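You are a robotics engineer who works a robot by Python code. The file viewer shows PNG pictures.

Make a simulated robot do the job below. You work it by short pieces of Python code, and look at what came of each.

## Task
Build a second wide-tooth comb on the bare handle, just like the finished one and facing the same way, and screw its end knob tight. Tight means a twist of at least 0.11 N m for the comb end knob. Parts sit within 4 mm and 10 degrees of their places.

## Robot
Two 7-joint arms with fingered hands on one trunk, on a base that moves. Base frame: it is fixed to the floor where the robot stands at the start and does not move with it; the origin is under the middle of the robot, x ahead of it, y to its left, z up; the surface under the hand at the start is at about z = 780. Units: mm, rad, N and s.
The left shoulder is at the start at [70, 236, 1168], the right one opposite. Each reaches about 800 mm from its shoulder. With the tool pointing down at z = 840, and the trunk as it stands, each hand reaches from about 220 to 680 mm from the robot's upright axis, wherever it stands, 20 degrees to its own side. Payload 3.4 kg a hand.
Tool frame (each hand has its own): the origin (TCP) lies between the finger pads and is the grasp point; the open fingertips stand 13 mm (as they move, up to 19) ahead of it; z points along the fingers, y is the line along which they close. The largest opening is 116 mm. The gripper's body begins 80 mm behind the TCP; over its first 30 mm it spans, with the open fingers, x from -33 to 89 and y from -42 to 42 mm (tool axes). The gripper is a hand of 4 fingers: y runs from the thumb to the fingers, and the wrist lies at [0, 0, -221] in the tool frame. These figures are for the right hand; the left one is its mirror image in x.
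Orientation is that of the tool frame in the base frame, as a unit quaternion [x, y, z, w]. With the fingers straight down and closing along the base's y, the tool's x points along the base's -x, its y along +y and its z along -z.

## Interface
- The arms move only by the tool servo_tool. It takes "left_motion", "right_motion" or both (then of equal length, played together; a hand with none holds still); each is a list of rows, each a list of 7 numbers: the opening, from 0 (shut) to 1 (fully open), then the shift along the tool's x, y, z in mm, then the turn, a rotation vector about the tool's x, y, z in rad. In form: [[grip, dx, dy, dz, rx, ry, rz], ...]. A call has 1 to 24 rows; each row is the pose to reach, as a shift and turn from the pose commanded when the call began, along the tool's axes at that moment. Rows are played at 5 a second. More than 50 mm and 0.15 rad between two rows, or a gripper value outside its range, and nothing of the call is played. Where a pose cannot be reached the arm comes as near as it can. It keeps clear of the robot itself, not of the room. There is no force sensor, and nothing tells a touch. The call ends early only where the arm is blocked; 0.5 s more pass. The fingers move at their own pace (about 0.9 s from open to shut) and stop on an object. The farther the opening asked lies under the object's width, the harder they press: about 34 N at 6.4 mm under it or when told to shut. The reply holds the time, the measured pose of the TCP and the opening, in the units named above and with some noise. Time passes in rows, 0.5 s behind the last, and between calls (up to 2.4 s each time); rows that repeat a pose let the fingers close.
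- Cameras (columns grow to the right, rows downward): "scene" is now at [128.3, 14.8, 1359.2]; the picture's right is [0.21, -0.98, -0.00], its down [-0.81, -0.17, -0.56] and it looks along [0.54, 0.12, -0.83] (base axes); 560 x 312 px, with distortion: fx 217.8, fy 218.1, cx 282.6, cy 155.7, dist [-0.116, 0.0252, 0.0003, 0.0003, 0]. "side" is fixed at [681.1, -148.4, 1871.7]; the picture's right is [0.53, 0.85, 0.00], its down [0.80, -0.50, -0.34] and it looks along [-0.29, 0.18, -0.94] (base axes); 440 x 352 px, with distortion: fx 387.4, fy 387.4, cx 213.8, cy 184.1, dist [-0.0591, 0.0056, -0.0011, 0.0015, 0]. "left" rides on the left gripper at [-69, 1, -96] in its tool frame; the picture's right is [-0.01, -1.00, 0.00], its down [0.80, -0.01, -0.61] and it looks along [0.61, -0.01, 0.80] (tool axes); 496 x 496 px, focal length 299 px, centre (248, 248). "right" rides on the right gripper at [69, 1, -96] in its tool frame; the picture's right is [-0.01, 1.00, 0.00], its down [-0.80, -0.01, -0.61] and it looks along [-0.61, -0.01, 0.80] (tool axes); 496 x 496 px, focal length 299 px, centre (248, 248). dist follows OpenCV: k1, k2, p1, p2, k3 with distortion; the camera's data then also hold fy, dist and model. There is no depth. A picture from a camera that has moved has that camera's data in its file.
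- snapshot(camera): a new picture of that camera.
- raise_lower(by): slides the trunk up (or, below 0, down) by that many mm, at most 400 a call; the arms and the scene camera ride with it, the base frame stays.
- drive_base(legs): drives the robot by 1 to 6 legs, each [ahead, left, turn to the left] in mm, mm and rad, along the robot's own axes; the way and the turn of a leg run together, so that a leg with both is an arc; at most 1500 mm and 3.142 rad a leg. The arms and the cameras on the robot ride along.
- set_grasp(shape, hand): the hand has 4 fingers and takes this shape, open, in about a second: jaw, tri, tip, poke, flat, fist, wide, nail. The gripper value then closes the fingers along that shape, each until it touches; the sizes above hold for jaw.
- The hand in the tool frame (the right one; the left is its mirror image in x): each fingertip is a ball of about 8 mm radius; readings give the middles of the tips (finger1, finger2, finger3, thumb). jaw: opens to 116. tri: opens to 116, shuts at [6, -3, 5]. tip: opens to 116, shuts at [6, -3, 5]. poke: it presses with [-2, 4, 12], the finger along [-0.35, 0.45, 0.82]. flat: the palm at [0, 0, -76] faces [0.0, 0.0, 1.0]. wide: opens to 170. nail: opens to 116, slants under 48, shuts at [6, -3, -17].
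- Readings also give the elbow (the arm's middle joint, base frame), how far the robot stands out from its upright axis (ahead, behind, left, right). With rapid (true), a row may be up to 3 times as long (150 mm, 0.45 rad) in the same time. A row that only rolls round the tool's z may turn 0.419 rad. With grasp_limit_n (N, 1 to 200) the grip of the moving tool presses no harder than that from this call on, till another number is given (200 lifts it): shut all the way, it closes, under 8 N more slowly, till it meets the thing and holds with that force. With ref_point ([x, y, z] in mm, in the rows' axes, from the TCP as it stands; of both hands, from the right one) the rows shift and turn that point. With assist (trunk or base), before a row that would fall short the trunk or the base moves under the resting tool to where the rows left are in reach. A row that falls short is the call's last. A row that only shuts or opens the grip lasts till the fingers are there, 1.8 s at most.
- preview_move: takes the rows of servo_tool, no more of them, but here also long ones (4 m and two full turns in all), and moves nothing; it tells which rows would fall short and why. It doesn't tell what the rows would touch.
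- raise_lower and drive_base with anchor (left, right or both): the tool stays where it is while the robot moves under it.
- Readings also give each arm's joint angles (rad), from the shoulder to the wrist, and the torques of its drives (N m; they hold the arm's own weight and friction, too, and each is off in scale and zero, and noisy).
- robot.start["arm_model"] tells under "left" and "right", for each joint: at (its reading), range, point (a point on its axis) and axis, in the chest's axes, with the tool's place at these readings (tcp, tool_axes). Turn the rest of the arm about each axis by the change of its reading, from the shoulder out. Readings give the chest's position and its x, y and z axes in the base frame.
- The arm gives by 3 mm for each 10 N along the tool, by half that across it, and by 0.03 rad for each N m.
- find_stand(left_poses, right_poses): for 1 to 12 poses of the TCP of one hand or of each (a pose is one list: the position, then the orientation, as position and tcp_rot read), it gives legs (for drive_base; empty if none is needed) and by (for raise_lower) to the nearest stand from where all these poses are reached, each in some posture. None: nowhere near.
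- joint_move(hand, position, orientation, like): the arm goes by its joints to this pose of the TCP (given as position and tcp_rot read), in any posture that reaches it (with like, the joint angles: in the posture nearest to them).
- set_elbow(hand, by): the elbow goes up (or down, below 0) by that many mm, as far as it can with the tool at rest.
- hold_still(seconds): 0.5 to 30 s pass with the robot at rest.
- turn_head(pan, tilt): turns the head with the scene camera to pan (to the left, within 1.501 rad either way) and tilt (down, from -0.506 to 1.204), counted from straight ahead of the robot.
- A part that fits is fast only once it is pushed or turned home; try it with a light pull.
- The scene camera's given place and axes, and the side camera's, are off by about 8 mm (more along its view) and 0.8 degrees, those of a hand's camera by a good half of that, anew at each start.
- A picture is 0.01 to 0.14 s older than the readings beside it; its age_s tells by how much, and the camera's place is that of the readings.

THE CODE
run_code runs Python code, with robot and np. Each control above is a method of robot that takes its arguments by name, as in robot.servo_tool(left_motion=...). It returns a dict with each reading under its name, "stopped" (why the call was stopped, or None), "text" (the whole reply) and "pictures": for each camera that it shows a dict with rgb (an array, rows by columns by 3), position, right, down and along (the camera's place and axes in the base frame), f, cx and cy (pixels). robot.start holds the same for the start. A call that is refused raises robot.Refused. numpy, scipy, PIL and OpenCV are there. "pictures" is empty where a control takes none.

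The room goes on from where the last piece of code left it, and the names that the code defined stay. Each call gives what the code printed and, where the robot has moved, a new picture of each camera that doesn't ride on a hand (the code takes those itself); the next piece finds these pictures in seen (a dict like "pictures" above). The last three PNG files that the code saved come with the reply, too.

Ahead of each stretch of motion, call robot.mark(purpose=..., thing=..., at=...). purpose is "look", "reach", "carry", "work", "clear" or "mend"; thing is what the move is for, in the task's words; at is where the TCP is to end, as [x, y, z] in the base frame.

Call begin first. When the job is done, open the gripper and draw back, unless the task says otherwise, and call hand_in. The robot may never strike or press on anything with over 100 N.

Request:
begin()

```text
The code runs in /workdir/runs/start0.
t: 0.0
left_position: [412.7, -11.1, 1128.8]
left_tcp_rot: [0.001, 1.0, 0.001, -0.001]
left_opening: 115.6
left_shape: jaw
left_fingertips: [[-19.6, 66.4, 5.3], [19.1, 66.6, 4.2], [19.2, -66.1, 3.9], [-19.2, -66.0, 4.4]]
left_joint angles: [1.805, 0.202, -1.264, 1.531, -1.344, 1.925, -0.168]
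left_joint torques: [10.84, 1.01, 8.17, -1.75, -0.13, 0.08, 0.01]
left_elbow: [336.0, 264.5, 1238.3]
right_position: [361.4, -286.0, 1126.6]
right_tcp_rot: [-0.001, 1.0, 0.001, 0.001]
right_opening: 116.0
right_shape: jaw
right_fingertips: [[18.8, 65.5, 5.8], [-18.5, 66.3, 5.1], [-19.2, -66.3, 4.4], [19.3, -65.9, 4.6]]
right_joint angles: [0.005, 2.265, 0.353, 2.073, -0.806, 1.499, 2.173]
right_joint torques: [5.83, 5.24, 4.12, -3.31, 0.12, 0.09, -0.1]
right_elbow: [95.3, -442.8, 1352.0]
trunk travel left (down, up): [-675.0, 265.0]
robot x, y, heading: [3.9, 0.1, 0.008]
stands out: [507.0, 263.0, 329.0, 519.0]
chest position: [2.3, -1.7, 1167.8]
chest axes: [[1.0, 0.0, -0.0023], [0.0, 1.0, 0.0011], [0.0023, -0.0011, 1.0]]
head pan, tilt: [0.213, 0.977]
at 0 s; pictures: scene, side
```

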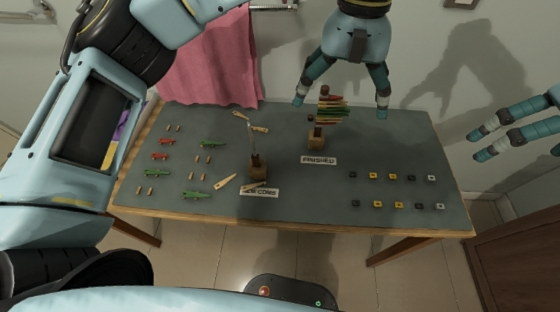

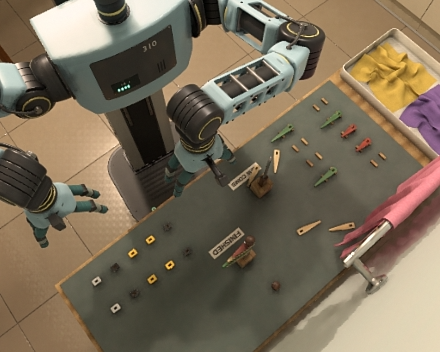

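```python
import numpy as np, cv2
from PIL import Image
print(robot.start.keys())
P={}
for c in ['scene','side','left','right']:
    r=robot.snapshot(camera=c)
    P[c]=r['pictures'][c]
    print(c,{k:v for k,v in P[c].items() if k!='rgb'})
def save(img,name,s=1,box=None):
    if box is not None:
        img=img[box[1]:box[3],box[0]:box[2]]
    im=cv2.resize(img,None,fx=s,fy=s,interpolation=cv2.INTER_CUBIC)
    Image.fromarray(im).save(name)
save(P['scene']['rgb'],'a.png',4,(100,70,480,250))
save(P['left']['rgb'],'b.png',2)
save(P['right']['rgb'],'c.png',2)
print(robot.start['arm_model'])
```

```text
dict_keys(['stopped', 'text', 't', 'left_position', 'left_tcp_rot', 'left_opening', 'left_shape', 'left_fingertips', 'left_joint angles', 'left_joint torques', 'left_elbow', 'right_position', 'right_tcp_rot', 'right_opening', 'right_shape', 'right_fingertips', 'right_joint angles', 'right_joint torques', 'right_elbow', 'trunk travel left (down, up)', 'robot x, y, heading', 'stands out', 'chest position', 'chest axes', 'head pan, tilt', 'pictures', 'arm_model'])
scene {'position': array([ 128.3,   14.8, 1359.2]), 'right': array([ 0.2105, -0.9776, -0.0015]), 'down': array([-0.8119, -0.174 , -0.5573]), 'along': array([ 0.5445,  0.1186, -0.8303]), 'f': 217.8, 'cx': 282.6, 'cy': 155.7, 'fy': 218.1, 'dist': array([-0.116 ,  0.0252,  0.0003,  0.0003,  0.    ]), 'model': 'radial', 'age_s': 0.034}
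side {'position': array([ 681.1, -148.4, 1871.7]), 'right': array([0.5278, 0.8494, 0.    ]), 'down': array([ 0.7975, -0.4956, -0.3441]), 'along': array([-0.2923,  0.1816, -0.9389]), 'f': 387.4, 'cx': 213.8, 'cy': 184.1, 'fy': 387.4, 'dist': array([-0.0591,  0.0056, -0.0011,  0.0015,  0.    ]), 'model': 'radial', 'age_s': 0.073}
left {'position': array([ 480.5,  -11.9, 1224.8]), 'right': array([ 9.e-03, -1.e+00, -2.e-04]), 'down': array([-0.7941, -0.0073,  0.6078]), 'along': array([-0.6078, -0.0054, -0.7941]), 'f': 299.1, 'cx': 248.0, 'cy': 248.0, 'age_s': 0.036}
right {'position': array([ 292.5, -285.6, 1222.7]), 'right': array([ 0.0092,  1.    , -0.    ]), 'down': array([ 0.7964, -0.0073,  0.6046]), 'along': array([ 0.6046, -0.0056, -0.7965]), 'f': 299.1, 'cx': 248.0, 'cy': 248.0, 'age_s': 0.033}
{'left': {'at': [1.80397, 0.20316, -1.26362, 1.52996, -1.34373, 1.92545, -0.16755], 'range': [[-1.15192, 2.96706], [-0.40143, 2.56563], [-2.56563, 2.56563], [0.03491, 2.51327], [-2.86234, 2.86234], [-2.00713, 2.00713], [-3.00197, 3.00197]], 'point': [[67.3, 170.5, 0.1], [67.3, 237.4, 0.0], [145.4, 253.9, 18.7], [331.1, 265.8, 72.2], [373.3, 183.0, 112.2], [405.4, -7.8, 184.2], [405.6, -7.9, 129.2]], 'axis': [[0.0, -1.0, 0.0011], [-0.2333, 0.0011, 0.9724], [-0.9524, -0.202, -0.2283], [0.2817, -0.2971, -0.9123], [-0.1552, 0.9242, -0.3489], [0.986, 0.1668, 0.0034], [-0.0037, 0.0012, 1.0]], 'slides': [False, False, False, False, False, False, False], 'tcp': [406.2, -8.0, -37.2], 'tool_axes': [[-1.0, -0.0001, -0.0037], [-0.0001, 1.0, -0.0012], [0.0037, -0.0012, -1.0]]}, 'right': {'at': [0.00576, 2.26491, 0.35325, 2.07415, -0.80617, 1.49854, 2.17276], 'range': [[-1.15192, 2.96706], [-0.40143, 2.56563], [-2.56563, 2.56563], [0.03491, 2.51327], [-2.86234, 2.86234], [-2.00713, 2.00713],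 [-3.00197, 3.00197]], 'point': [[67.3, -167.9, 0.4], [67.3, -234.8, 0.5], [66.9, -297.8, 53.1], [92.7, -438.5, 183.5], [185.4, -399.9, 196.6], [355.2, -283.4, 182.2], [355.4, -283.4, 127.2]], 'axis': [[0.0, -1.0, 0.0011], [-1.0, 0.0, -0.008], [-0.0051, -0.7679, 0.6405], [-0.3517, 0.601, 0.7177], [0.8225, 0.5645, -0.0698], [-0.5661, 0.8243, -0.0031], [0.0038, -0.0011, -1.0]], 'slides': [False, False, False, False, False, False, False], 'tcp': [356.0, -283.6, -39.2], 'tool_axes': [[-1.0, 0.0002, -0.0038], [0.0002, 1.0, -0.0011], [0.0038, -0.0011, -1.0]]}}
at 0 s; pictures: a.png, b.png, c.png
```

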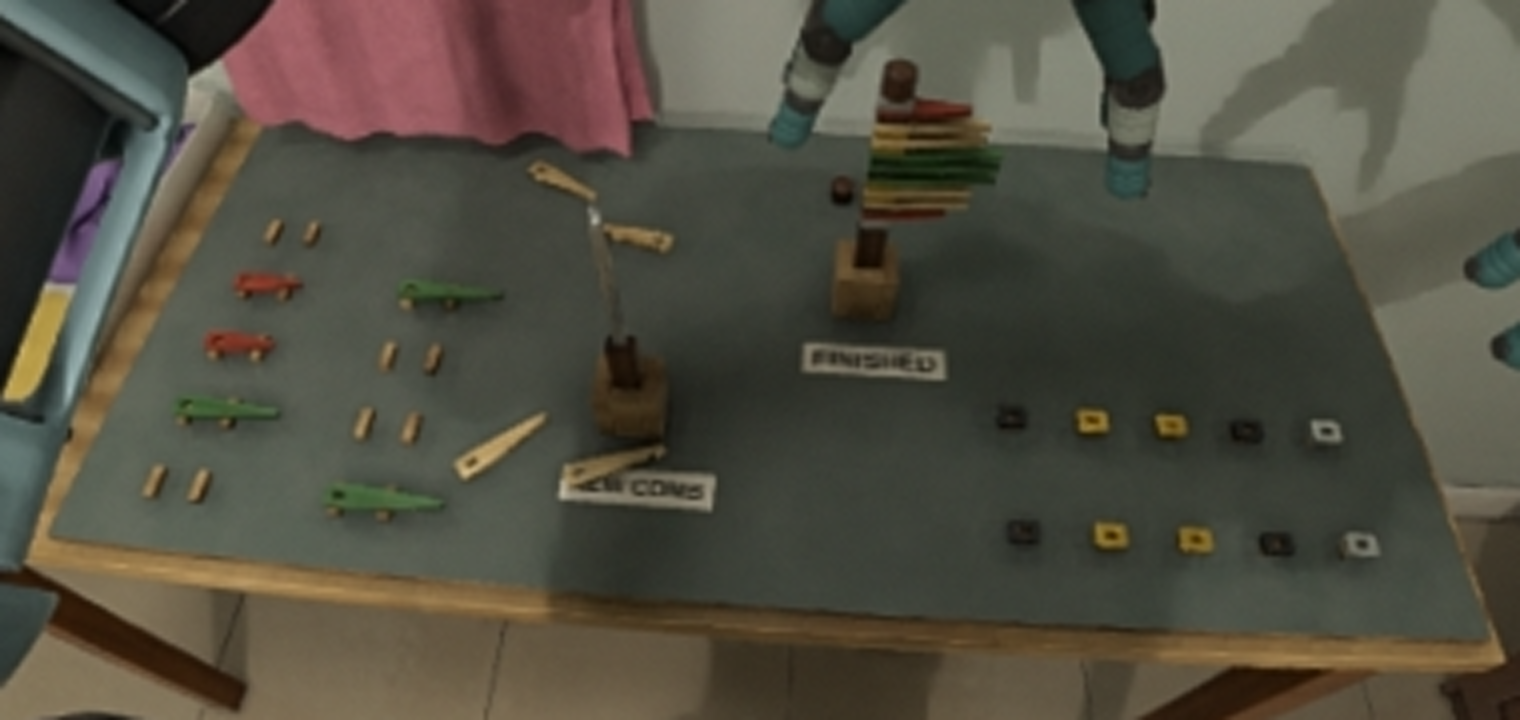

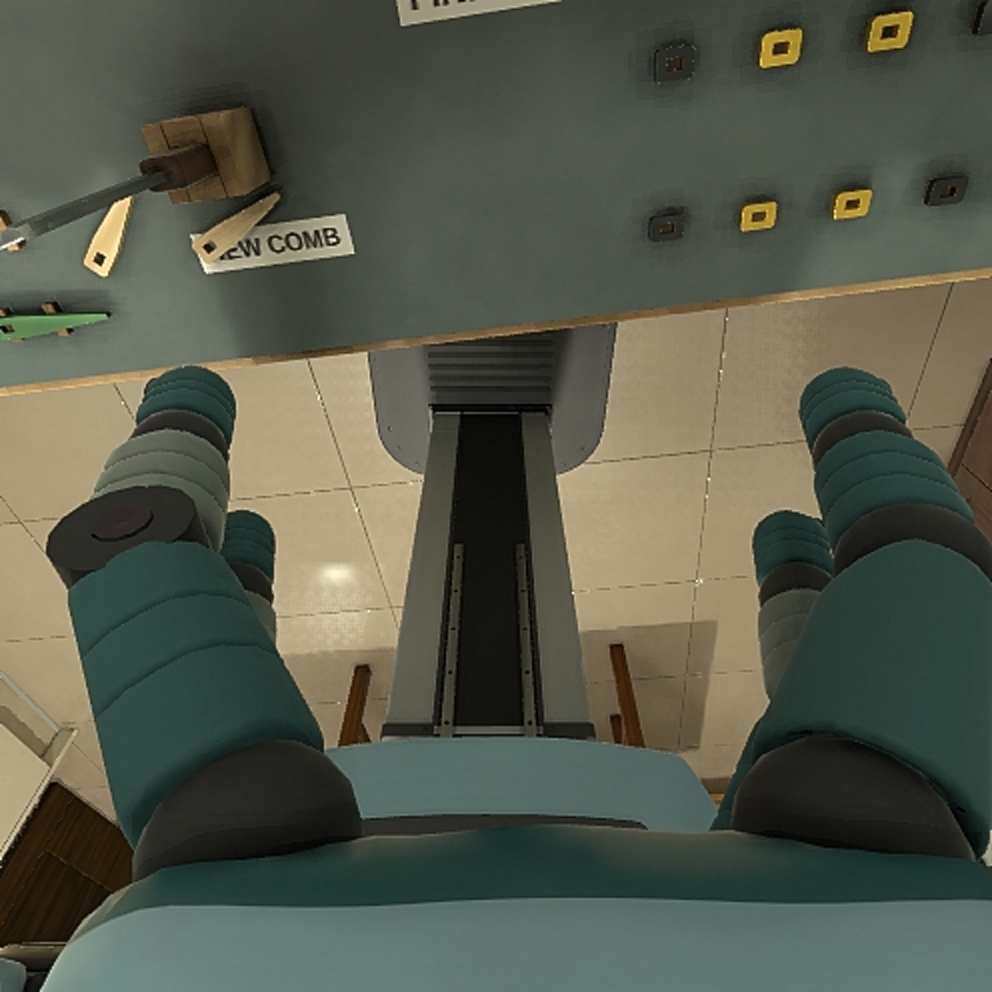

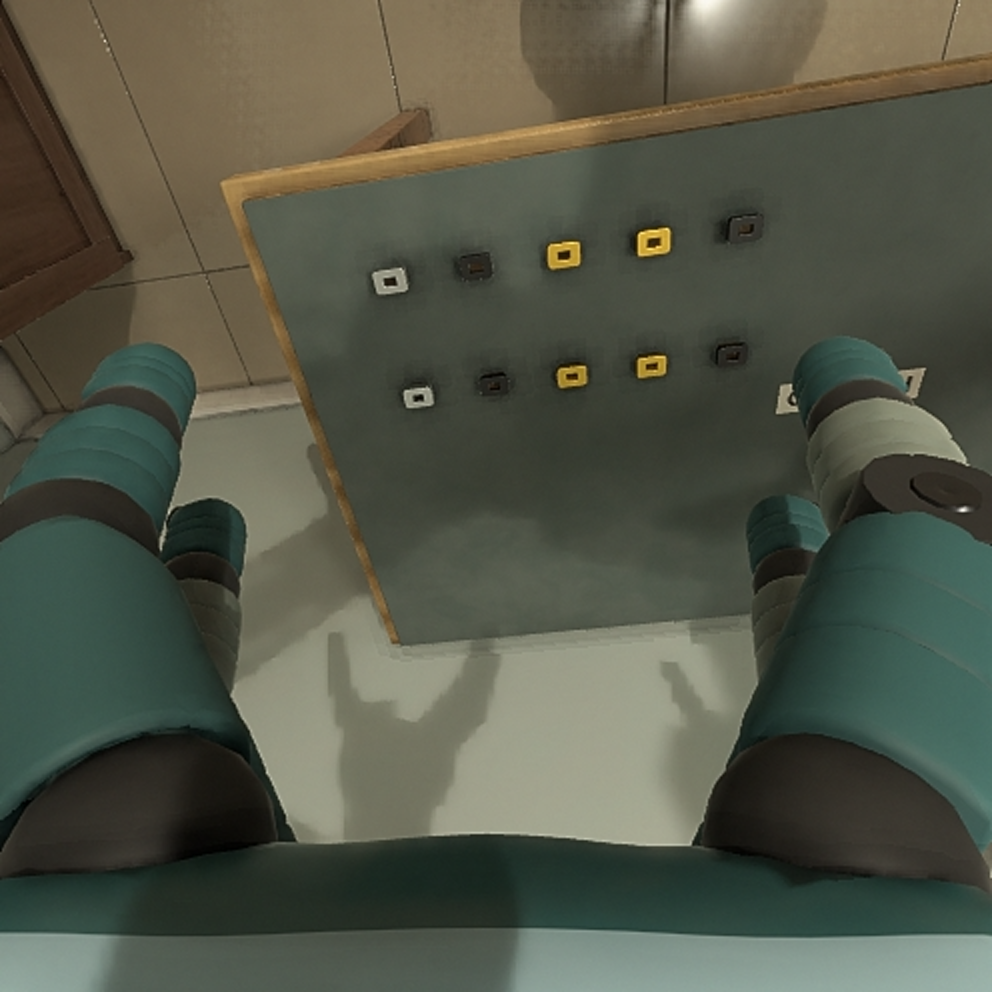

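```python
def avg(c,n=8):
    ims=[]
    for i in range(n):
        p=robot.snapshot(camera=c)['pictures'][c]
        ims.append(p['rgb'].astype(np.float32))
    p=dict(p); p['rgb']=np.clip(np.mean(ims,0),0,255).astype(np.uint8)
    return p
S0=avg('scene',12); D0=avg('side',12)
def gam(img,g=0.7): return (255*(img/255.)**g).astype(np.uint8)
save(gam(S0['rgb']),'a.png',12,(290,75,370,160))
save(gam(D0['rgb']),'b.png',5,(180,80,420,310))
save(gam(D0['rgb']),'c.png',12,(205,220,295,300))
print(robot.snapshot(camera='scene')['text'])
```

```text
taken
at 0 s; pictures: a.png, b.png, c.png
```

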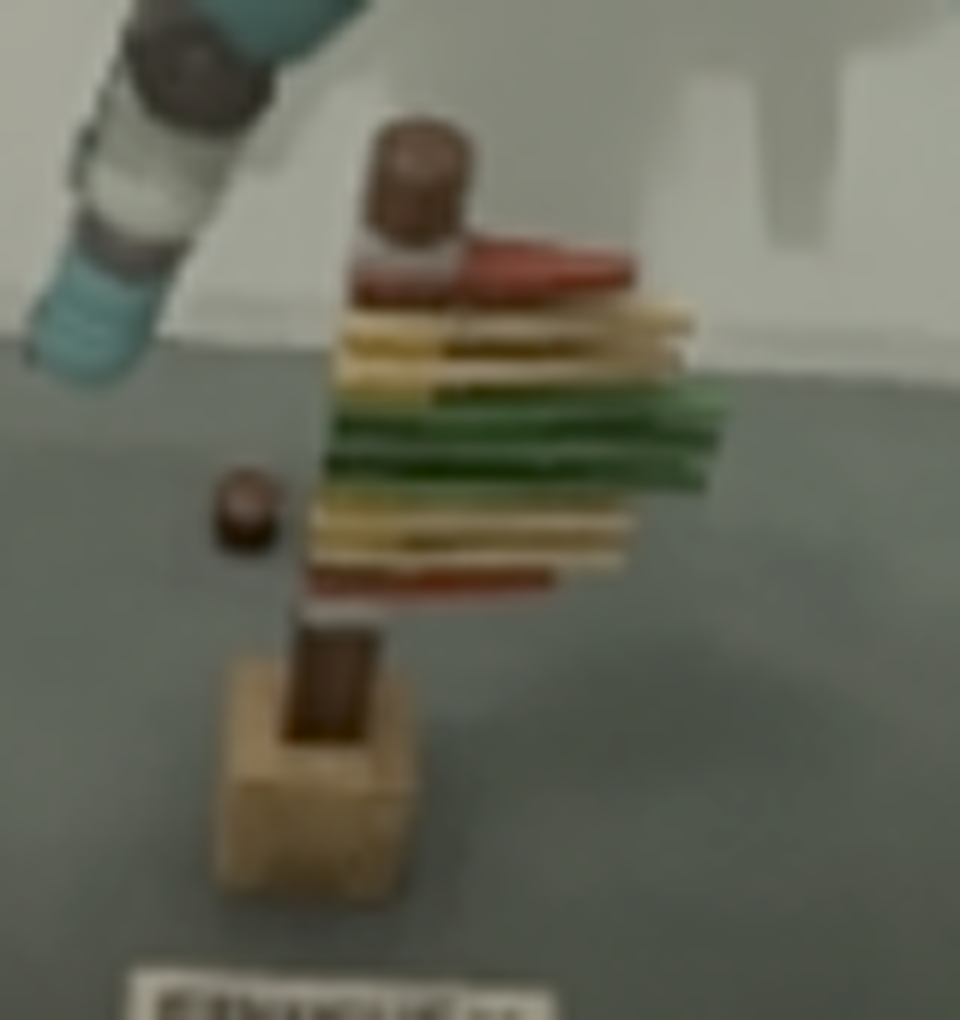

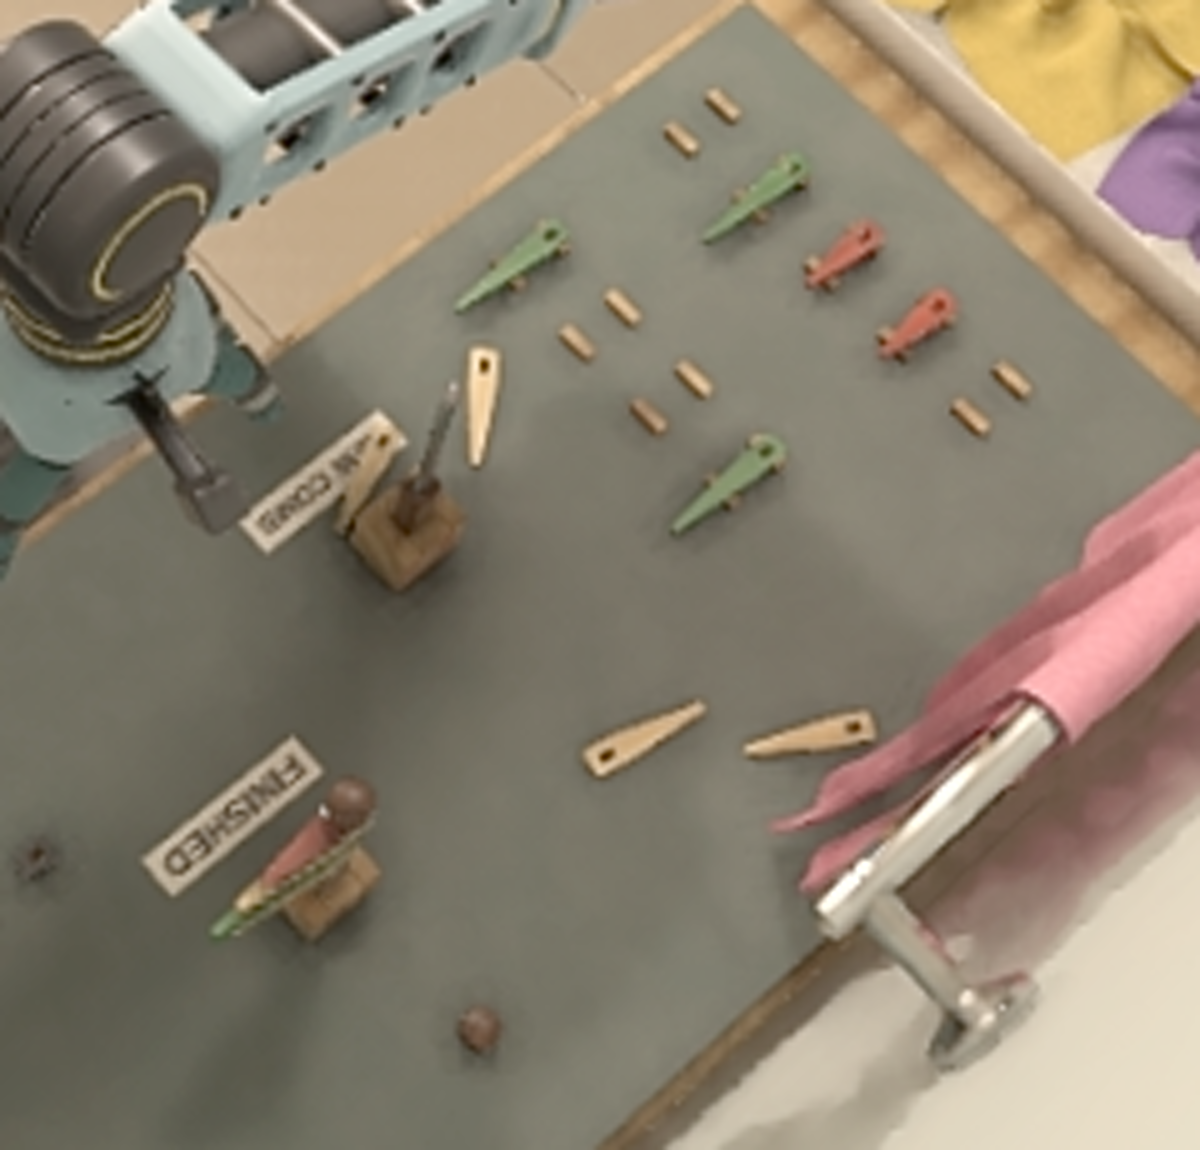

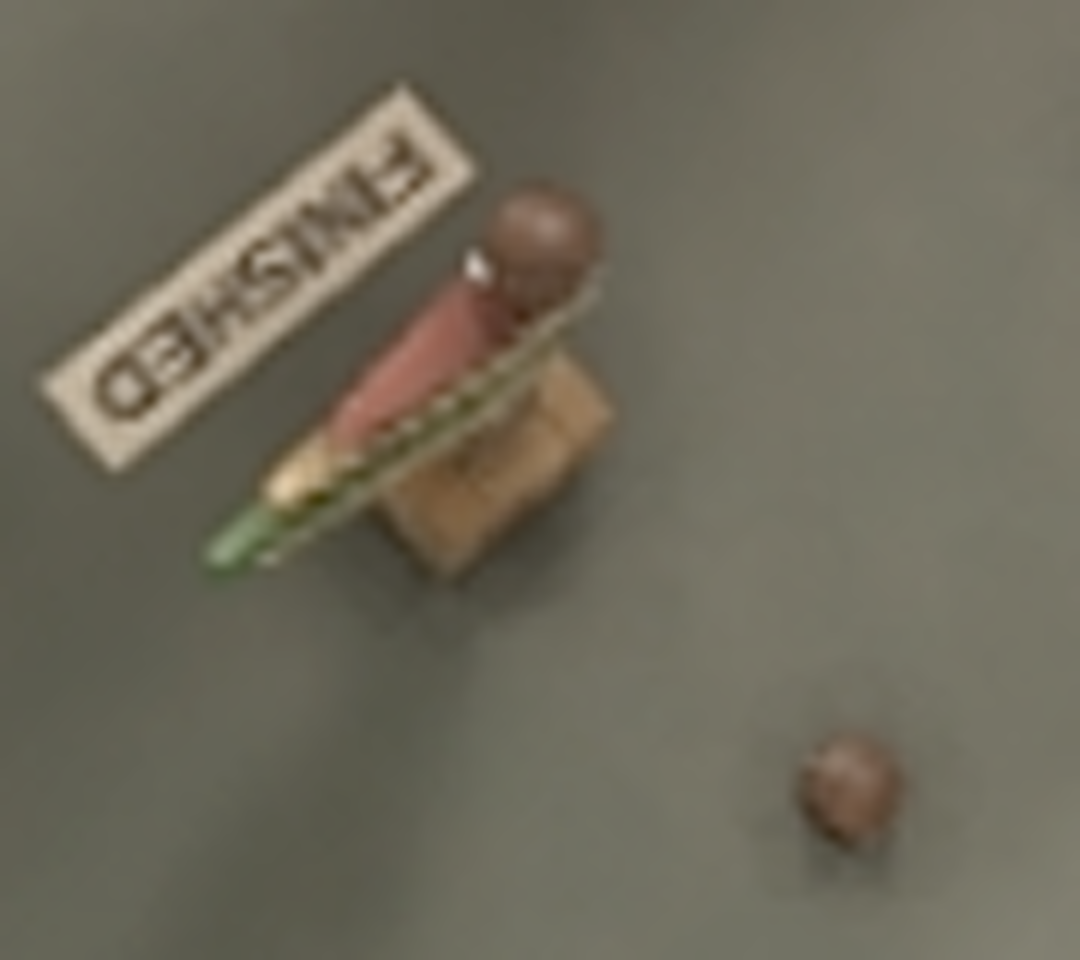

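```python
from scipy.spatial.transform import Rotation as Rot
from scipy.optimize import least_squares
def camR(p): return np.array([p['right'],p['down'],p['along']],float)
def Kd(p):
    K=np.array([[p['f'],0,p['cx']],[0,p.get('fy',p['f']),p['cy']],[0,0,1.]])
    d=np.array(p.get('dist',np.zeros(5)),float)
    return K,d
def ray(p,uv):
    K,d=Kd(p)
    n=cv2.undistortPoints(np.array(uv,float).reshape(-1,1,2),K,d).reshape(-1,2)
    v=np.c_[n,np.ones(len(n))]@camR(p)
    return v/np.linalg.norm(v,axis=1,keepdims=True)
def onz(p,uv,z):
    v=ray(p,uv); o=np.array(p['position'])
    r=o+v*((z-o[2])/v[:,2:3])
    return r[0] if np.ndim(uv)==1 else r
def proj(p,X):
    K,d=Kd(p)
    Xc=(np.array(X,float).reshape(-1,3)-p['position'])@camR(p).T
    uv=cv2.projectPoints(Xc,np.zeros(3),np.zeros(3),K,d)[0].reshape(-1,2)
    return uv[0] if np.ndim(X)==1 else uv
def tri(obs):
    A=np.zeros((3,3));b=np.zeros(3)
    for p,uv in obs:
        v=ray(p,uv)[0];M=np.eye(3)-np.outer(v,v);A+=M;b+=M@p['position']
    X=np.linalg.solve(A,b)
    return X,[np.round(proj(p,X)-uv,1) for p,uv in obs]
L0=avg('left',4);R0=avg('right',4)
def sc(x,y): return np.array([100+(x+.5)/4-.5,70+(y+.5)/4-.5])
def sd(x,y): return np.array([180+(x+.5)/5-.5,80+(y+.5)/5-.5])
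def h(x,y): return np.array([(x+.5)/2-.5,(y+.5)/2-.5])
np.set_printoptions(precision=1,suppress=True)
print('rod top',tri([(S0,sc(594,213)),(D0,sd(453,387)),(L0,h(8,240))]))
print('handle top',tri([(S0,sc(620,345)),(D0,sd(424,484)),(L0,h(158,175))]))
print('knob',tri([(S0,sc(841,186)),(D0,sd(479,1027))]))
print('fin knob',tri([(S0,sc(900,70)),(D0,sd(352,797))]))
for a,b,c in [((1011,417),(675,63),(733,354)),((1093,421),(781,48),(652,366)),((1170,425),(891,31),(572,376)),((1023,531),(666,226),(745,228)),((1110,535),(759,216),(654,242)),((1195,539),(853,204),(564,255)),((1277,543),(946,190),(476,266))]:
    print('sp',tri([(S0,sc(*a)),(L0,h(*b)),(R0,h(*c))]))
for a,b in [((466,465),(484,365)),((573,470),(382,440)),((540,172),(857,727)),((662,240),(607,756)),((337,496),(552,234)),((409,291),(767,452)),((186,408),(794,170)),((215,343),(868,236)),((245,284),(941,303))]:
    print('tooth hole',tri([(S0,sc(*a)),(D0,sd(*b))]))
```

```text
rod top (array([ 425.6,  161.8, 1008.1]), [array([-2.6,  0. ]), array([-3.5,  2.3]), array([-10.5,  -2.4])])
handle top (array([425.9, 162.8, 882.2]), [array([-2.7, -0.7]), array([-3.2,  1.4]), array([-2.9, -2.5])])
knob (array([681.3,  41.1, 800.6]), [array([-1.5, -0.6]), array([-1.9,  0.9])])
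fin knob (array([ 568.7,   10.7, 1020.6]), [array([-2. , -0.8]), array([-2.1,  1. ])])
sp (array([ 471.3, -115.2,  811.3]), [array([-1. , -1.2]), array([ 3.1, -0.8]), array([ 0.1, -2.7])])
sp (array([ 478.9, -173.4,  813.2]), [array([-1.5, -1.1]), array([ 4.7, -1.1]), array([ 0., -3.])])
sp (array([ 487. , -231.4,  812.3]), [array([-1.4, -0.9]), array([ 5. , -1.4]), array([-0. , -2.8])])
sp (array([ 385.4, -126.7,  809.2]), [array([-1.4, -1.4]), array([ 3. , -0.5]), array([ 0. , -3.5])])
sp (array([ 392.6, -184.9,  811.8]), [array([-1.6, -1.4]), array([ 3.5, -0.5]), array([-0.2, -3.6])])
sp (array([ 400.2, -243. ,  812.1]), [array([-1.9, -1.2]), array([ 4.3, -0.5]), array([-0.5, -3.5])])
sp (array([ 408.1, -301.4,  809.6]), [array([-2.4, -0.9]), array([ 5.5, -0.3]), array([-0.8, -2.9])])
tooth hole (array([358.9, 271.7, 788.1]), [array([-2.3, -0.7]), array([-1.7,  1.4])])
tooth hole (array([368.8, 189.1, 796.7]), [array([-1.9, -0.7]), array([-1.6,  1. ])])
tooth hole (array([660.4, 323.1, 782.6]), [array([-2.4, -0.9]), array([-2.6,  2.1])])
tooth hole (array([596.5, 187.2, 790.5]), [array([-2.6, -1. ]), array([-2.9,  1.8])])
tooth hole (array([311.2, 354.7, 795.4]), [array([-3.2, -0.8]), array([-2. ,  2.1])])
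tooth hole (array([498.3, 381. , 790.9]), [array([-2.6, -0.8]), array([-2.2,  2.1])])
tooth hole (array([354. , 518.3, 786.6]), [array([-3.3, -0.7]), array([-1.9,  2.5])])
tooth hole (array([416.2, 528.8, 785.8]), [array([-3.2, -0.8]), array([-2. ,  2.6])])
tooth hole (array([477.9, 536. , 786.9]), [array([-3.4, -0.9]), array([-2.4,  2.9])])
at 0 s; pictures: none, as the robot has not moved
```

```python
save(gam(L0['rgb']),'a.png',8,(0,40,190,185))
save(gam(R0['rgb']),'b.png',6,(175,95,395,215))
save(gam(L0['rgb']),'c.png',8,(315,0,496,130))
np.set_printoptions(precision=4,suppress=True)
for i in range(4):
    r=robot.snapshot(camera='right'); p=r['pictures']['right']; print(list(r.keys()) if i==0 else '',p['position'],p['along'],p['right'])
np.set_printoptions(precision=1,suppress=True)
print('edge',onz(L0,[h(0,393),h(992,279)],780), onz(R0,[h(222,181),h(992,55)],780), onz(S0,[sc(30,545),sc(1502,655)],780))
print('mat',onz(S0,[sc(50,537),sc(1490,638),sc(1310,167),sc(262,127)],780))
print('towel', tri([(S0,sc(630,155)),(D0,sd(775,828))]),tri([(S0,sc(655,120)),(D0,sd(803,888))]))
print('rail end', tri([(S0,(297,6)),(D0,sd(828,922))]))
print(robot.start['text'])
```

```text
['stopped', 'text', 'taken', 'pictures'] [ 292.5 -285.6 1222.7] [ 0.6046 -0.0056 -0.7965] [ 0.0092  1.     -0.    ]
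 [ 292.5 -285.6 1222.7] [ 0.6046 -0.0056 -0.7965] [ 0.0092  1.     -0.    ]
 [ 292.5 -285.6 1222.7] [ 0.6046 -0.0056 -0.7965] [ 0.0092  1.     -0.    ]
 [ 292.5 -285.6 1222.7] [ 0.6046 -0.0056 -0.7965] [ 0.0092  1.     -0.    ]
edge [[ 244.1  396.7  780. ]
 [ 344.  -376.   780. ]] [[ 364.1 -468.4  780. ]
 [ 301.2    9.4  780. ]] [[ 222.6  571.7  780. ]
 [ 365.5 -484.7  780. ]]
mat [[ 232.3  559.4  780. ]
 [ 376.6 -478.4  780. ]
 [ 834.2 -416.8  780. ]
 [ 667.3  618.9  780. ]]
towel (array([681.2, 239.4, 800.7]), [array([-2.5, -1. ]), array([-2.9,  2. ])]) (array([715.6, 225.1, 816.1]), [array([-2.8, -1.1]), array([-3.4,  2.2])])
rail end (array([ 720.3,  111.5, 1142. ]), [array([-2.2, -1.1]), array([-2.7,  1.8])])
t: 0.0
left_position: [412.7, -11.1, 1128.8]
left_tcp_rot: [0.001, 1.0, 0.001, -0.001]
left_opening: 115.6
left_shape: jaw
left_fingertips: [[-19.6, 66.4, 5.3], [19.1, 66.6, 4.2], [19.2, -66.1, 3.9], [-19.2, -66.0, 4.4]]
left_joint angles: [1.805, 0.202, -1.264, 1.531, -1.344, 1.925, -0.168]
left_joint torques: [10.84, 1.01, 8.17, -1.75, -0.13, 0.08, 0.01]
left_elbow: [336.0, 264.5, 1238.3]
right_position: [361.4, -286.0, 1126.6]
right_tcp_rot: [-0.001, 1.0, 0.001, 0.001]
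right_opening: 116.0
right_shape: jaw
right_fingertips: [[18.8, 65.5, 5.8], [-18.5, 66.3, 5.1], [-19.2, -66.3, 4.4], [19.3, -65.9, 4.6]]
right_joint angles: [0.005, 2.265, 0.353, 2.073, -0.806, 1.499, 2.173]
right_joint torques: [5.83, 5.24, 4.12, -3.31, 0.12, 0.09, -0.1]
right_elbow: [95.3, -442.8, 1352.0]
trunk travel left (down, up): [-675.0, 265.0]
robot x, y, heading: [3.9, 0.1, 0.008]
stands out: [507.0, 263.0, 329.0, 519.0]
chest position: [2.3, -1.7, 1167.8]
chest axes: [[1.0, 0.0, -0.0023], [0.0, 1.0, 0.0011], [0.0023, -0.0011, 1.0]]
head pan, tilt: [0.213, 0.977]
at 0 s; pictures: a.png, b.png, c.png
```

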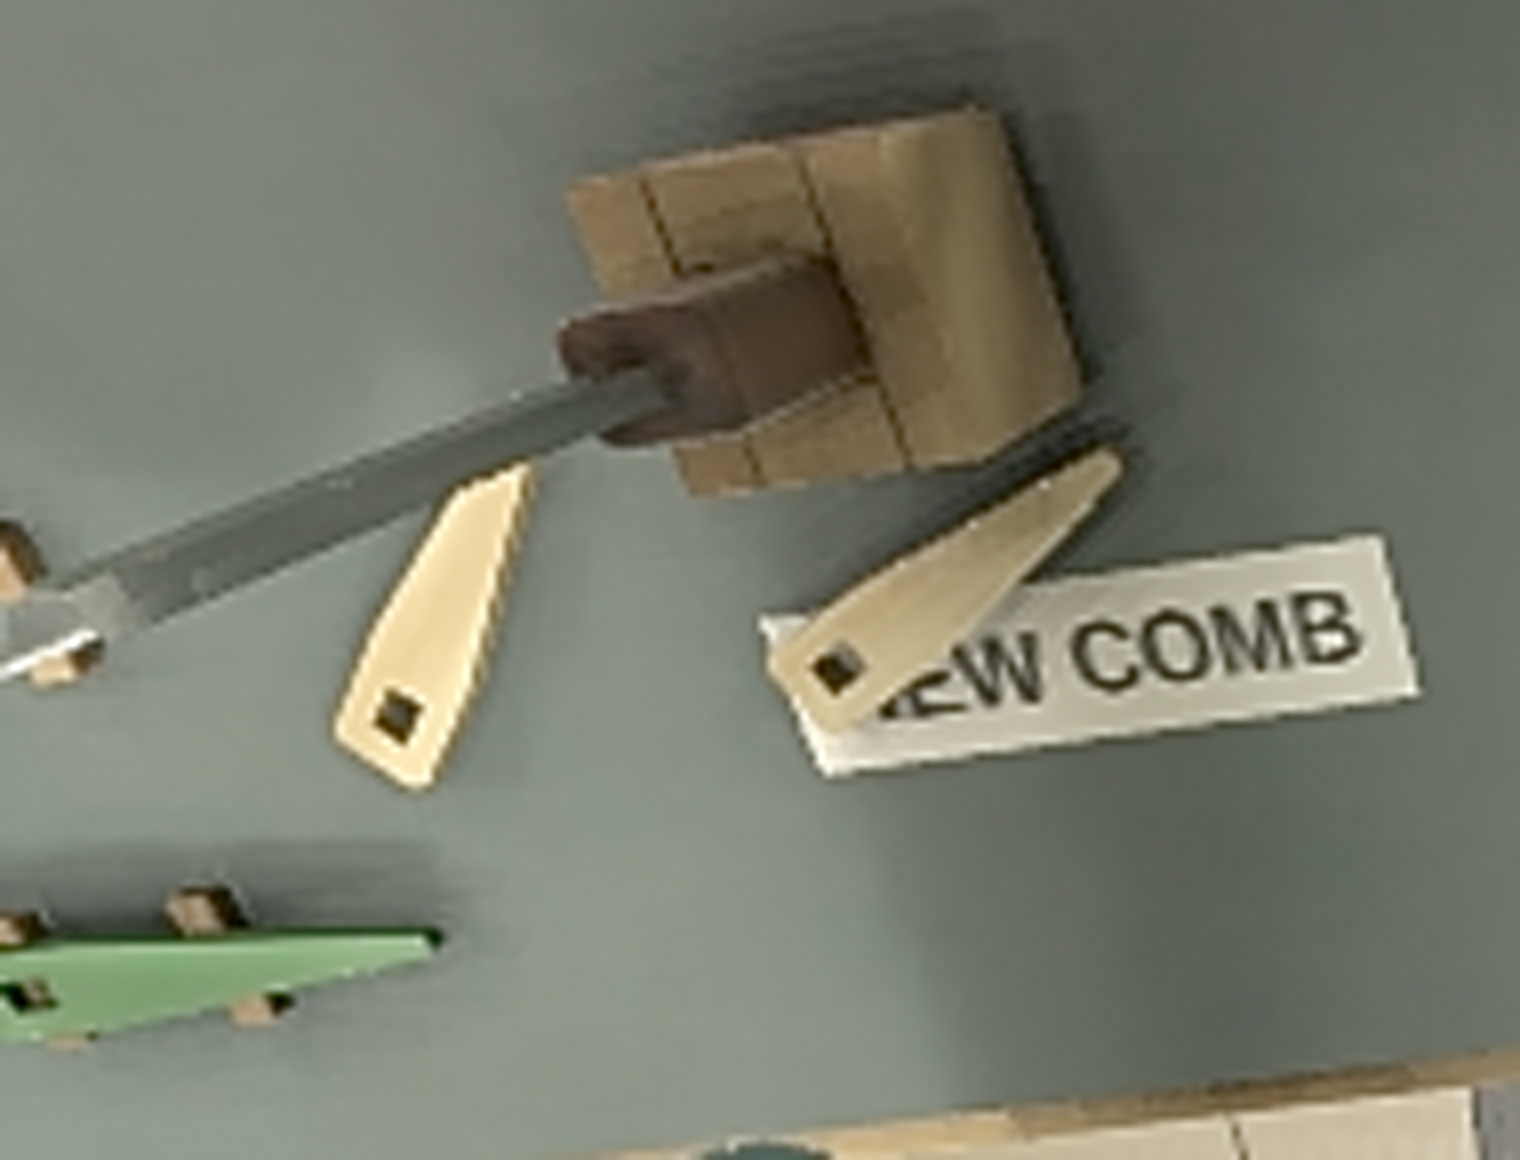

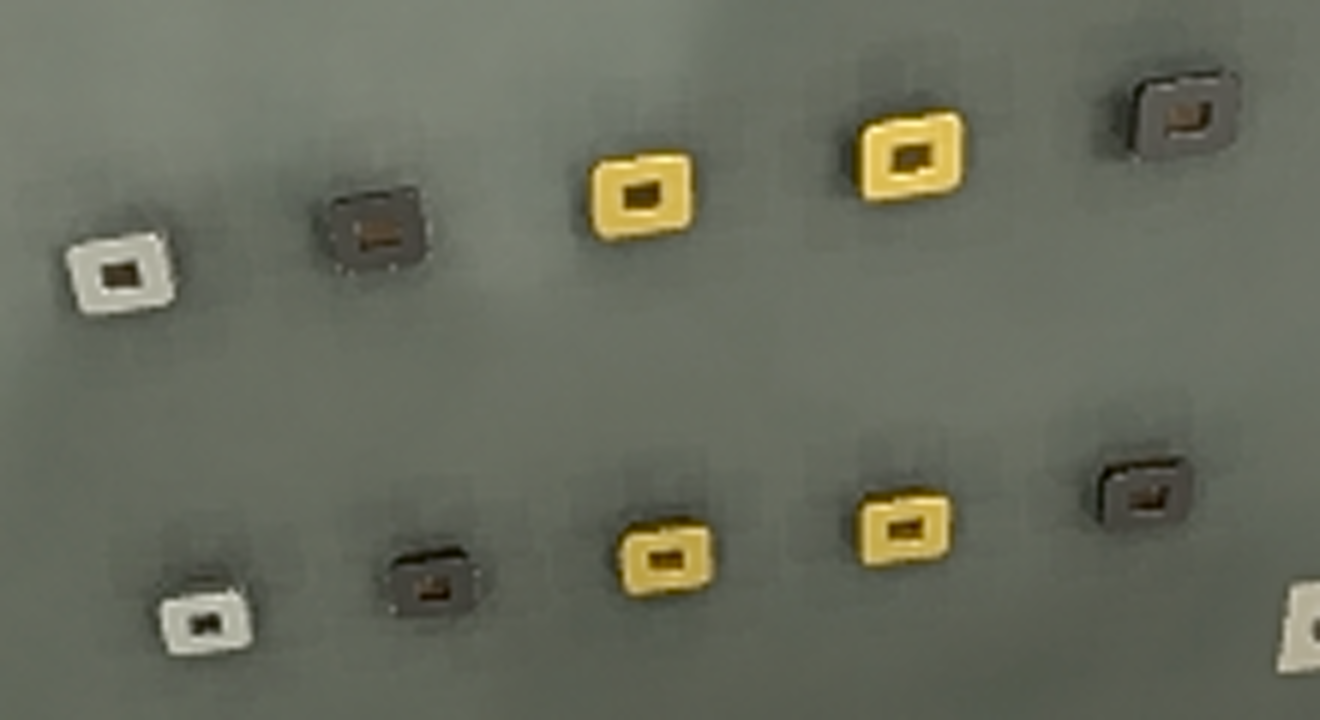

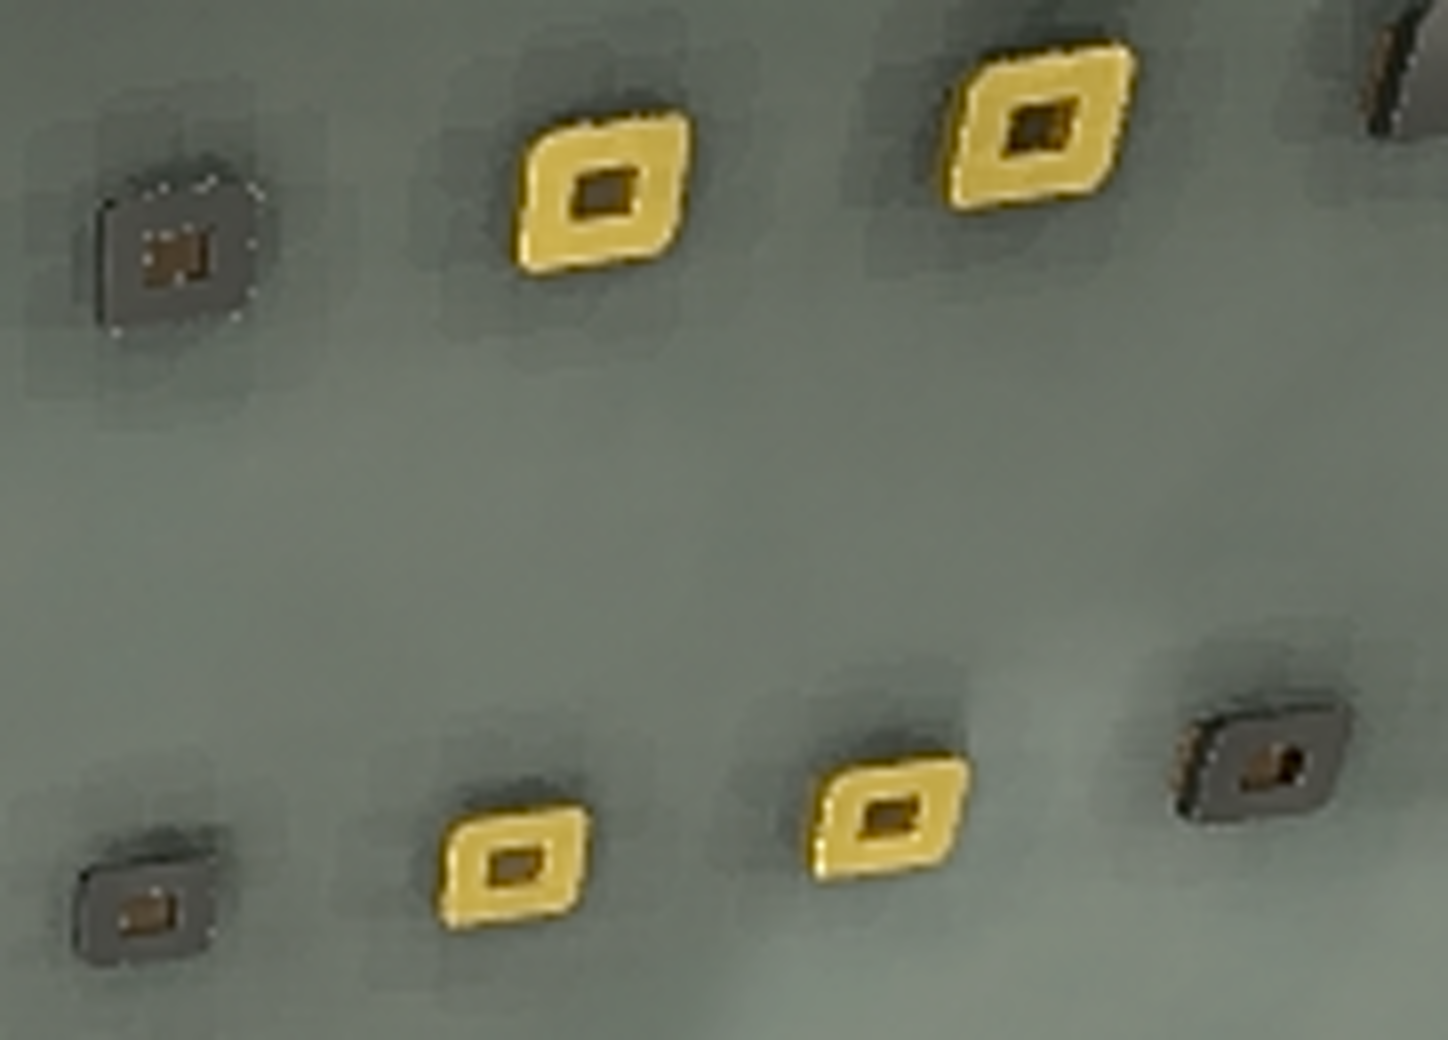

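```python
AM=robot.start['arm_model']
def fk(hand,q,full=False):
    m=AM[hand]; R=np.eye(3); t=np.zeros(3); pts=[]
    for i in range(7):
        a=np.array(m['axis'][i]); a=a/np.linalg.norm(a); p=np.array(m['point'][i])
        pts.append(R@p+t)
        Ri=Rot.from_rotvec(a*(q[i]-m['at'][i])).as_matrix()
        t=t+R@(p-Ri@p); R=R@Ri
    T=np.array(m['tool_axes']).T
    if full: return R@np.array(m['tcp'])+t,R@T,np.array(pts)
    return R@np.array(m['tcp'])+t,R@T
def Rz(a): return Rot.from_rotvec([0,0,a]).as_matrix()
R_down=np.diag([-1.,1,-1])
def Rcam(hand,az):
    "tool straight down with the hand camera on the side of azimuth az (rad)"
    return Rz(az-np.pi)@R_down if hand=='right' else Rz(az)@R_down
def ik(hand,p,R,q0):
    rg=np.array(AM[hand]['range']); mid=rg.mean(1); half=(rg[:,1]-rg[:,0])/2
    def f(q):
        pp,RR=fk(hand,q)
        return np.r_[(pp-p),300*Rot.from_matrix(RR@R.T).as_rotvec(),3*((q-mid)/half)**3]
    s=least_squares(f,np.clip(q0,rg[:,0]+1e-3,rg[:,1]-1e-3),bounds=(rg[:,0],rg[:,1]),max_nfev=60)
    return s.x,np.linalg.norm(s.fun[:6]),np.min(np.minimum(s.x-rg[:,0],rg[:,1]-s.x))
d2r=np.pi/180
TR=[('right',(425,162,1035),-82),('right',(425,162,935),-82),('right',(415,-360,812),-82),('right',(502,-348,812),-82),('right',(385,-127,812),-82),('right',(681,41,795),-120),
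    ('left',(427,140,1035),98),('left',(427,140,935),98),('left',(313,335,793),98),('left',(480,515,793),98),('left',(650,305,775),63),('left',(597,205,775),-93),('left',(597,205,775),87),('left',(378,172,775),120),('left',(372,262,775),145)]
np.set_printoptions(precision=2,suppress=True,linewidth=160)
for base in [(80,140,0.13,1168),(100,120,0.13,1220)]:
    print(base)
    Rb=Rz(base[2]); tb=np.array([base[0],base[1],base[3]])
    for hand,p,az in TR:
        q0=np.array([0.9,0.9,-0.8,1.5,0,1.2,0]) if hand=='left' else np.array([0.9,0.9,0.8,1.5,0,1.2,0])
        q,e,mg=ik(hand,Rb.T@(np.array(p)-tb),Rb.T@Rcam(hand,az*d2r),q0)
        print(hand,p,az,q,round(e,1),round(mg,2))
```

```text
(80, 140, 0.13, 1168)
right (425, 162, 1035) -82 [-1.15  2.57  1.47  2.11 -1.21  1.45  1.49] 29.2 0.0
right (425, 162, 935) -82 [ 1.79  0.42 -1.8   2.05 -1.46  1.35  1.59] 0.0 0.46
right (415, -360, 812) -82 [-0.76  0.88  0.75  1.87 -2.07  1.6  -0.2 ] 0.0 0.39
right (502, -348, 812) -82 [-0.52  1.31  0.31  1.62 -1.81  1.36 -0.04] 0.0 0.63
right (385, -127, 812) -82 [-0.71  1.28  0.19  2.45 -2.13  1.42  0.78] 0.1 0.07
right (681, 41, 795) -120 [ 0.84 -0.35  0.45  0.94  2.58  1.66  0.53] 0.1 0.05
left (427, 140, 1035) 98 [ 2.05  0.17 -1.72  1.8  -1.12  1.42  1.56] 0.0 0.57
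left (427, 140, 935) 98 [ 1.78  0.16 -1.78  1.84 -1.41  1.35  1.65] 0.0 0.56
left (313, 335, 793) 98 [ 1.02  1.03 -1.7   2.44 -2.22  1.42  1.49] 0.1 0.08
left (480, 515, 793) 98 [ 1.12  1.13 -1.5   1.74 -1.82  1.28  0.66] 0.0 0.73
left (650, 305, 775) 63 [ 1.27  0.07 -1.62  0.63 -1.7   1.29 -0.01] 0.0 0.47
left (597, 205, 775) -93 [ 1.19  0.03 -1.53  0.93  1.25 -1.37  0.75] 0.0 0.43
left (597, 205, 775) 87 [ 1.27  0.03 -1.69  0.93 -1.75  1.3   0.76] 0.0 0.43
left (378, 172, 775) 120 [ 1.23  0.29 -1.84  1.92 -2.01  1.36  2.12] 0.0 0.59
left (372, 262, 775) 145 [ 1.09  0.65 -1.71  2.13 -2.13  1.43  2.37] 0.0 0.39
(100, 120, 0.13, 1220)
right (425, 162, 1035) -82 [-1.15  2.57  1.34  2.21 -1.29  1.28  1.56] 49.7 0.0
right (425, 162, 935) -82 [ 1.63  0.33 -1.83  2.02 -1.62  1.33  1.68] 0.0 0.49
right (415, -360, 812) -82 [-0.77  0.78  0.64  1.89 -2.17  1.49 -0.19] 0.0 0.38
right (502, -348, 812) -82 [-0.57  1.33  0.17  1.66 -1.83  1.19  0.04] 0.0 0.58
right (385, -127, 812) -82 [ 0.32  1.47 -1.11  2.39 -2.26  1.15  1.04] 0.1 0.12
right (681, 41, 795) -120 [ 0.74 -0.35  0.37  0.9   2.64  1.56  0.6 ] 0.1 0.05
left (427, 140, 1035) 98 [ 1.94  0.25 -1.76  1.96 -1.27  1.36  1.66] 0.0 0.55
left (427, 140, 935) 98 [ 1.63  0.23 -1.82  1.95 -1.6   1.33  1.72] 0.0 0.57
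left (313, 335, 793) 98 [ 0.73  1.09 -1.6   2.37 -2.42  1.33  1.39] 0.1 0.15
left (480, 515, 793) 98 [ 0.94  1.14 -1.44  1.68 -1.89  1.17  0.6 ] 0.0 0.83
left (650, 305, 775) 63 [ 1.17  0.13 -1.62  0.67 -1.75  1.2  -0.01] 0.0 0.53
left (597, 205, 775) -93 [ 1.05  0.1  -1.5   0.98  1.13 -1.31  0.74] 0.0 0.5
left (597, 205, 775) 87 [ 1.16  0.09 -1.69  0.98 -1.83  1.22  0.77] 0.0 0.5
left (378, 172, 775) 120 [ 1.05  0.36 -1.84  1.91 -2.2   1.34  2.08] 0.0 0.61
left (372, 262, 775) 145 [ 0.86  0.72 -1.66  2.09 -2.32  1.38  2.29] 0.0 0.43
at 0 s; pictures: none, as the robot has not moved
```

```python
LOG=[]
def rd(r):
    global ST
    ST={k:v for k,v in r.items() if k not in('pictures','text')}
    LOG.append(ST)
    return r
robot.mark(purpose='reach',thing='white spacer',at=[475,-97,1127])
r=rd(robot.drive_base(legs=[[85,130,0.125]]))
print(r['stopped'])
r=rd(robot.set_grasp(shape='tip',hand='right'))
print(r['text'])
S1=avg('scene',8); D1=avg('side',8); L1=avg('left',4); R1=avg('right',4)
save(gam(S1['rgb']),'a.png',3); save(gam(R1['rgb']),'b.png',2); save(gam(L1['rgb']),'c.png',2)
```

```text
None
t: 3.1
left_position: [485.6, 178.1, 1128.5]
left_tcp_rot: [-0.065, 0.998, 0.0, -0.001]
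left_opening: 115.6
left_shape: jaw
left_fingertips: [[-19.6, 66.4, 5.3], [19.1, 66.6, 4.2], [19.2, -66.1, 3.9], [-19.2, -66.0, 4.4]]
left_joint angles: [1.805, 0.202, -1.264, 1.529, -1.344, 1.927, -0.168]
left_joint torques: [10.95, 0.66, 8.14, -2.07, -0.07, 0.12, 0.07]
left_elbow: [372.4, 438.3, 1238.4]
right_position: [470.6, -100.4, 1126.6]
right_tcp_rot: [-0.064, 0.998, 0.001, -0.001]
right_opening: 116.0
right_shape: tip
right_fingertips: [[18.8, 65.5, 5.8], [-18.5, 66.3, 5.1], [-19.2, -66.3, 4.4], [19.3, -65.9, 4.6]]
right_joint angles: [0.005, 2.264, 0.353, 2.073, -0.805, 1.499, 2.171]
right_joint torques: [6.17, 5.2, 4.08, -3.29, 0.06, 0.09, -0.11]
right_elbow: [227.4, -288.9, 1349.3]
trunk travel left (down, up): [-675.0, 265.0]
robot x, y, heading: [72.2, 135.0, 0.128]
stands out: [507.0, 263.0, 329.0, 519.0]
chest position: [78.9, 135.9, 1168.0]
chest axes: [[0.9917, 0.1282, -0.0024], [-0.1282, 0.9917, 0.001], [0.0025, -0.0007, 1.0]]
head pan, tilt: [0.213, 0.977]
at 3 s; pictures: scene, side, a.png, b.png, c.png
```

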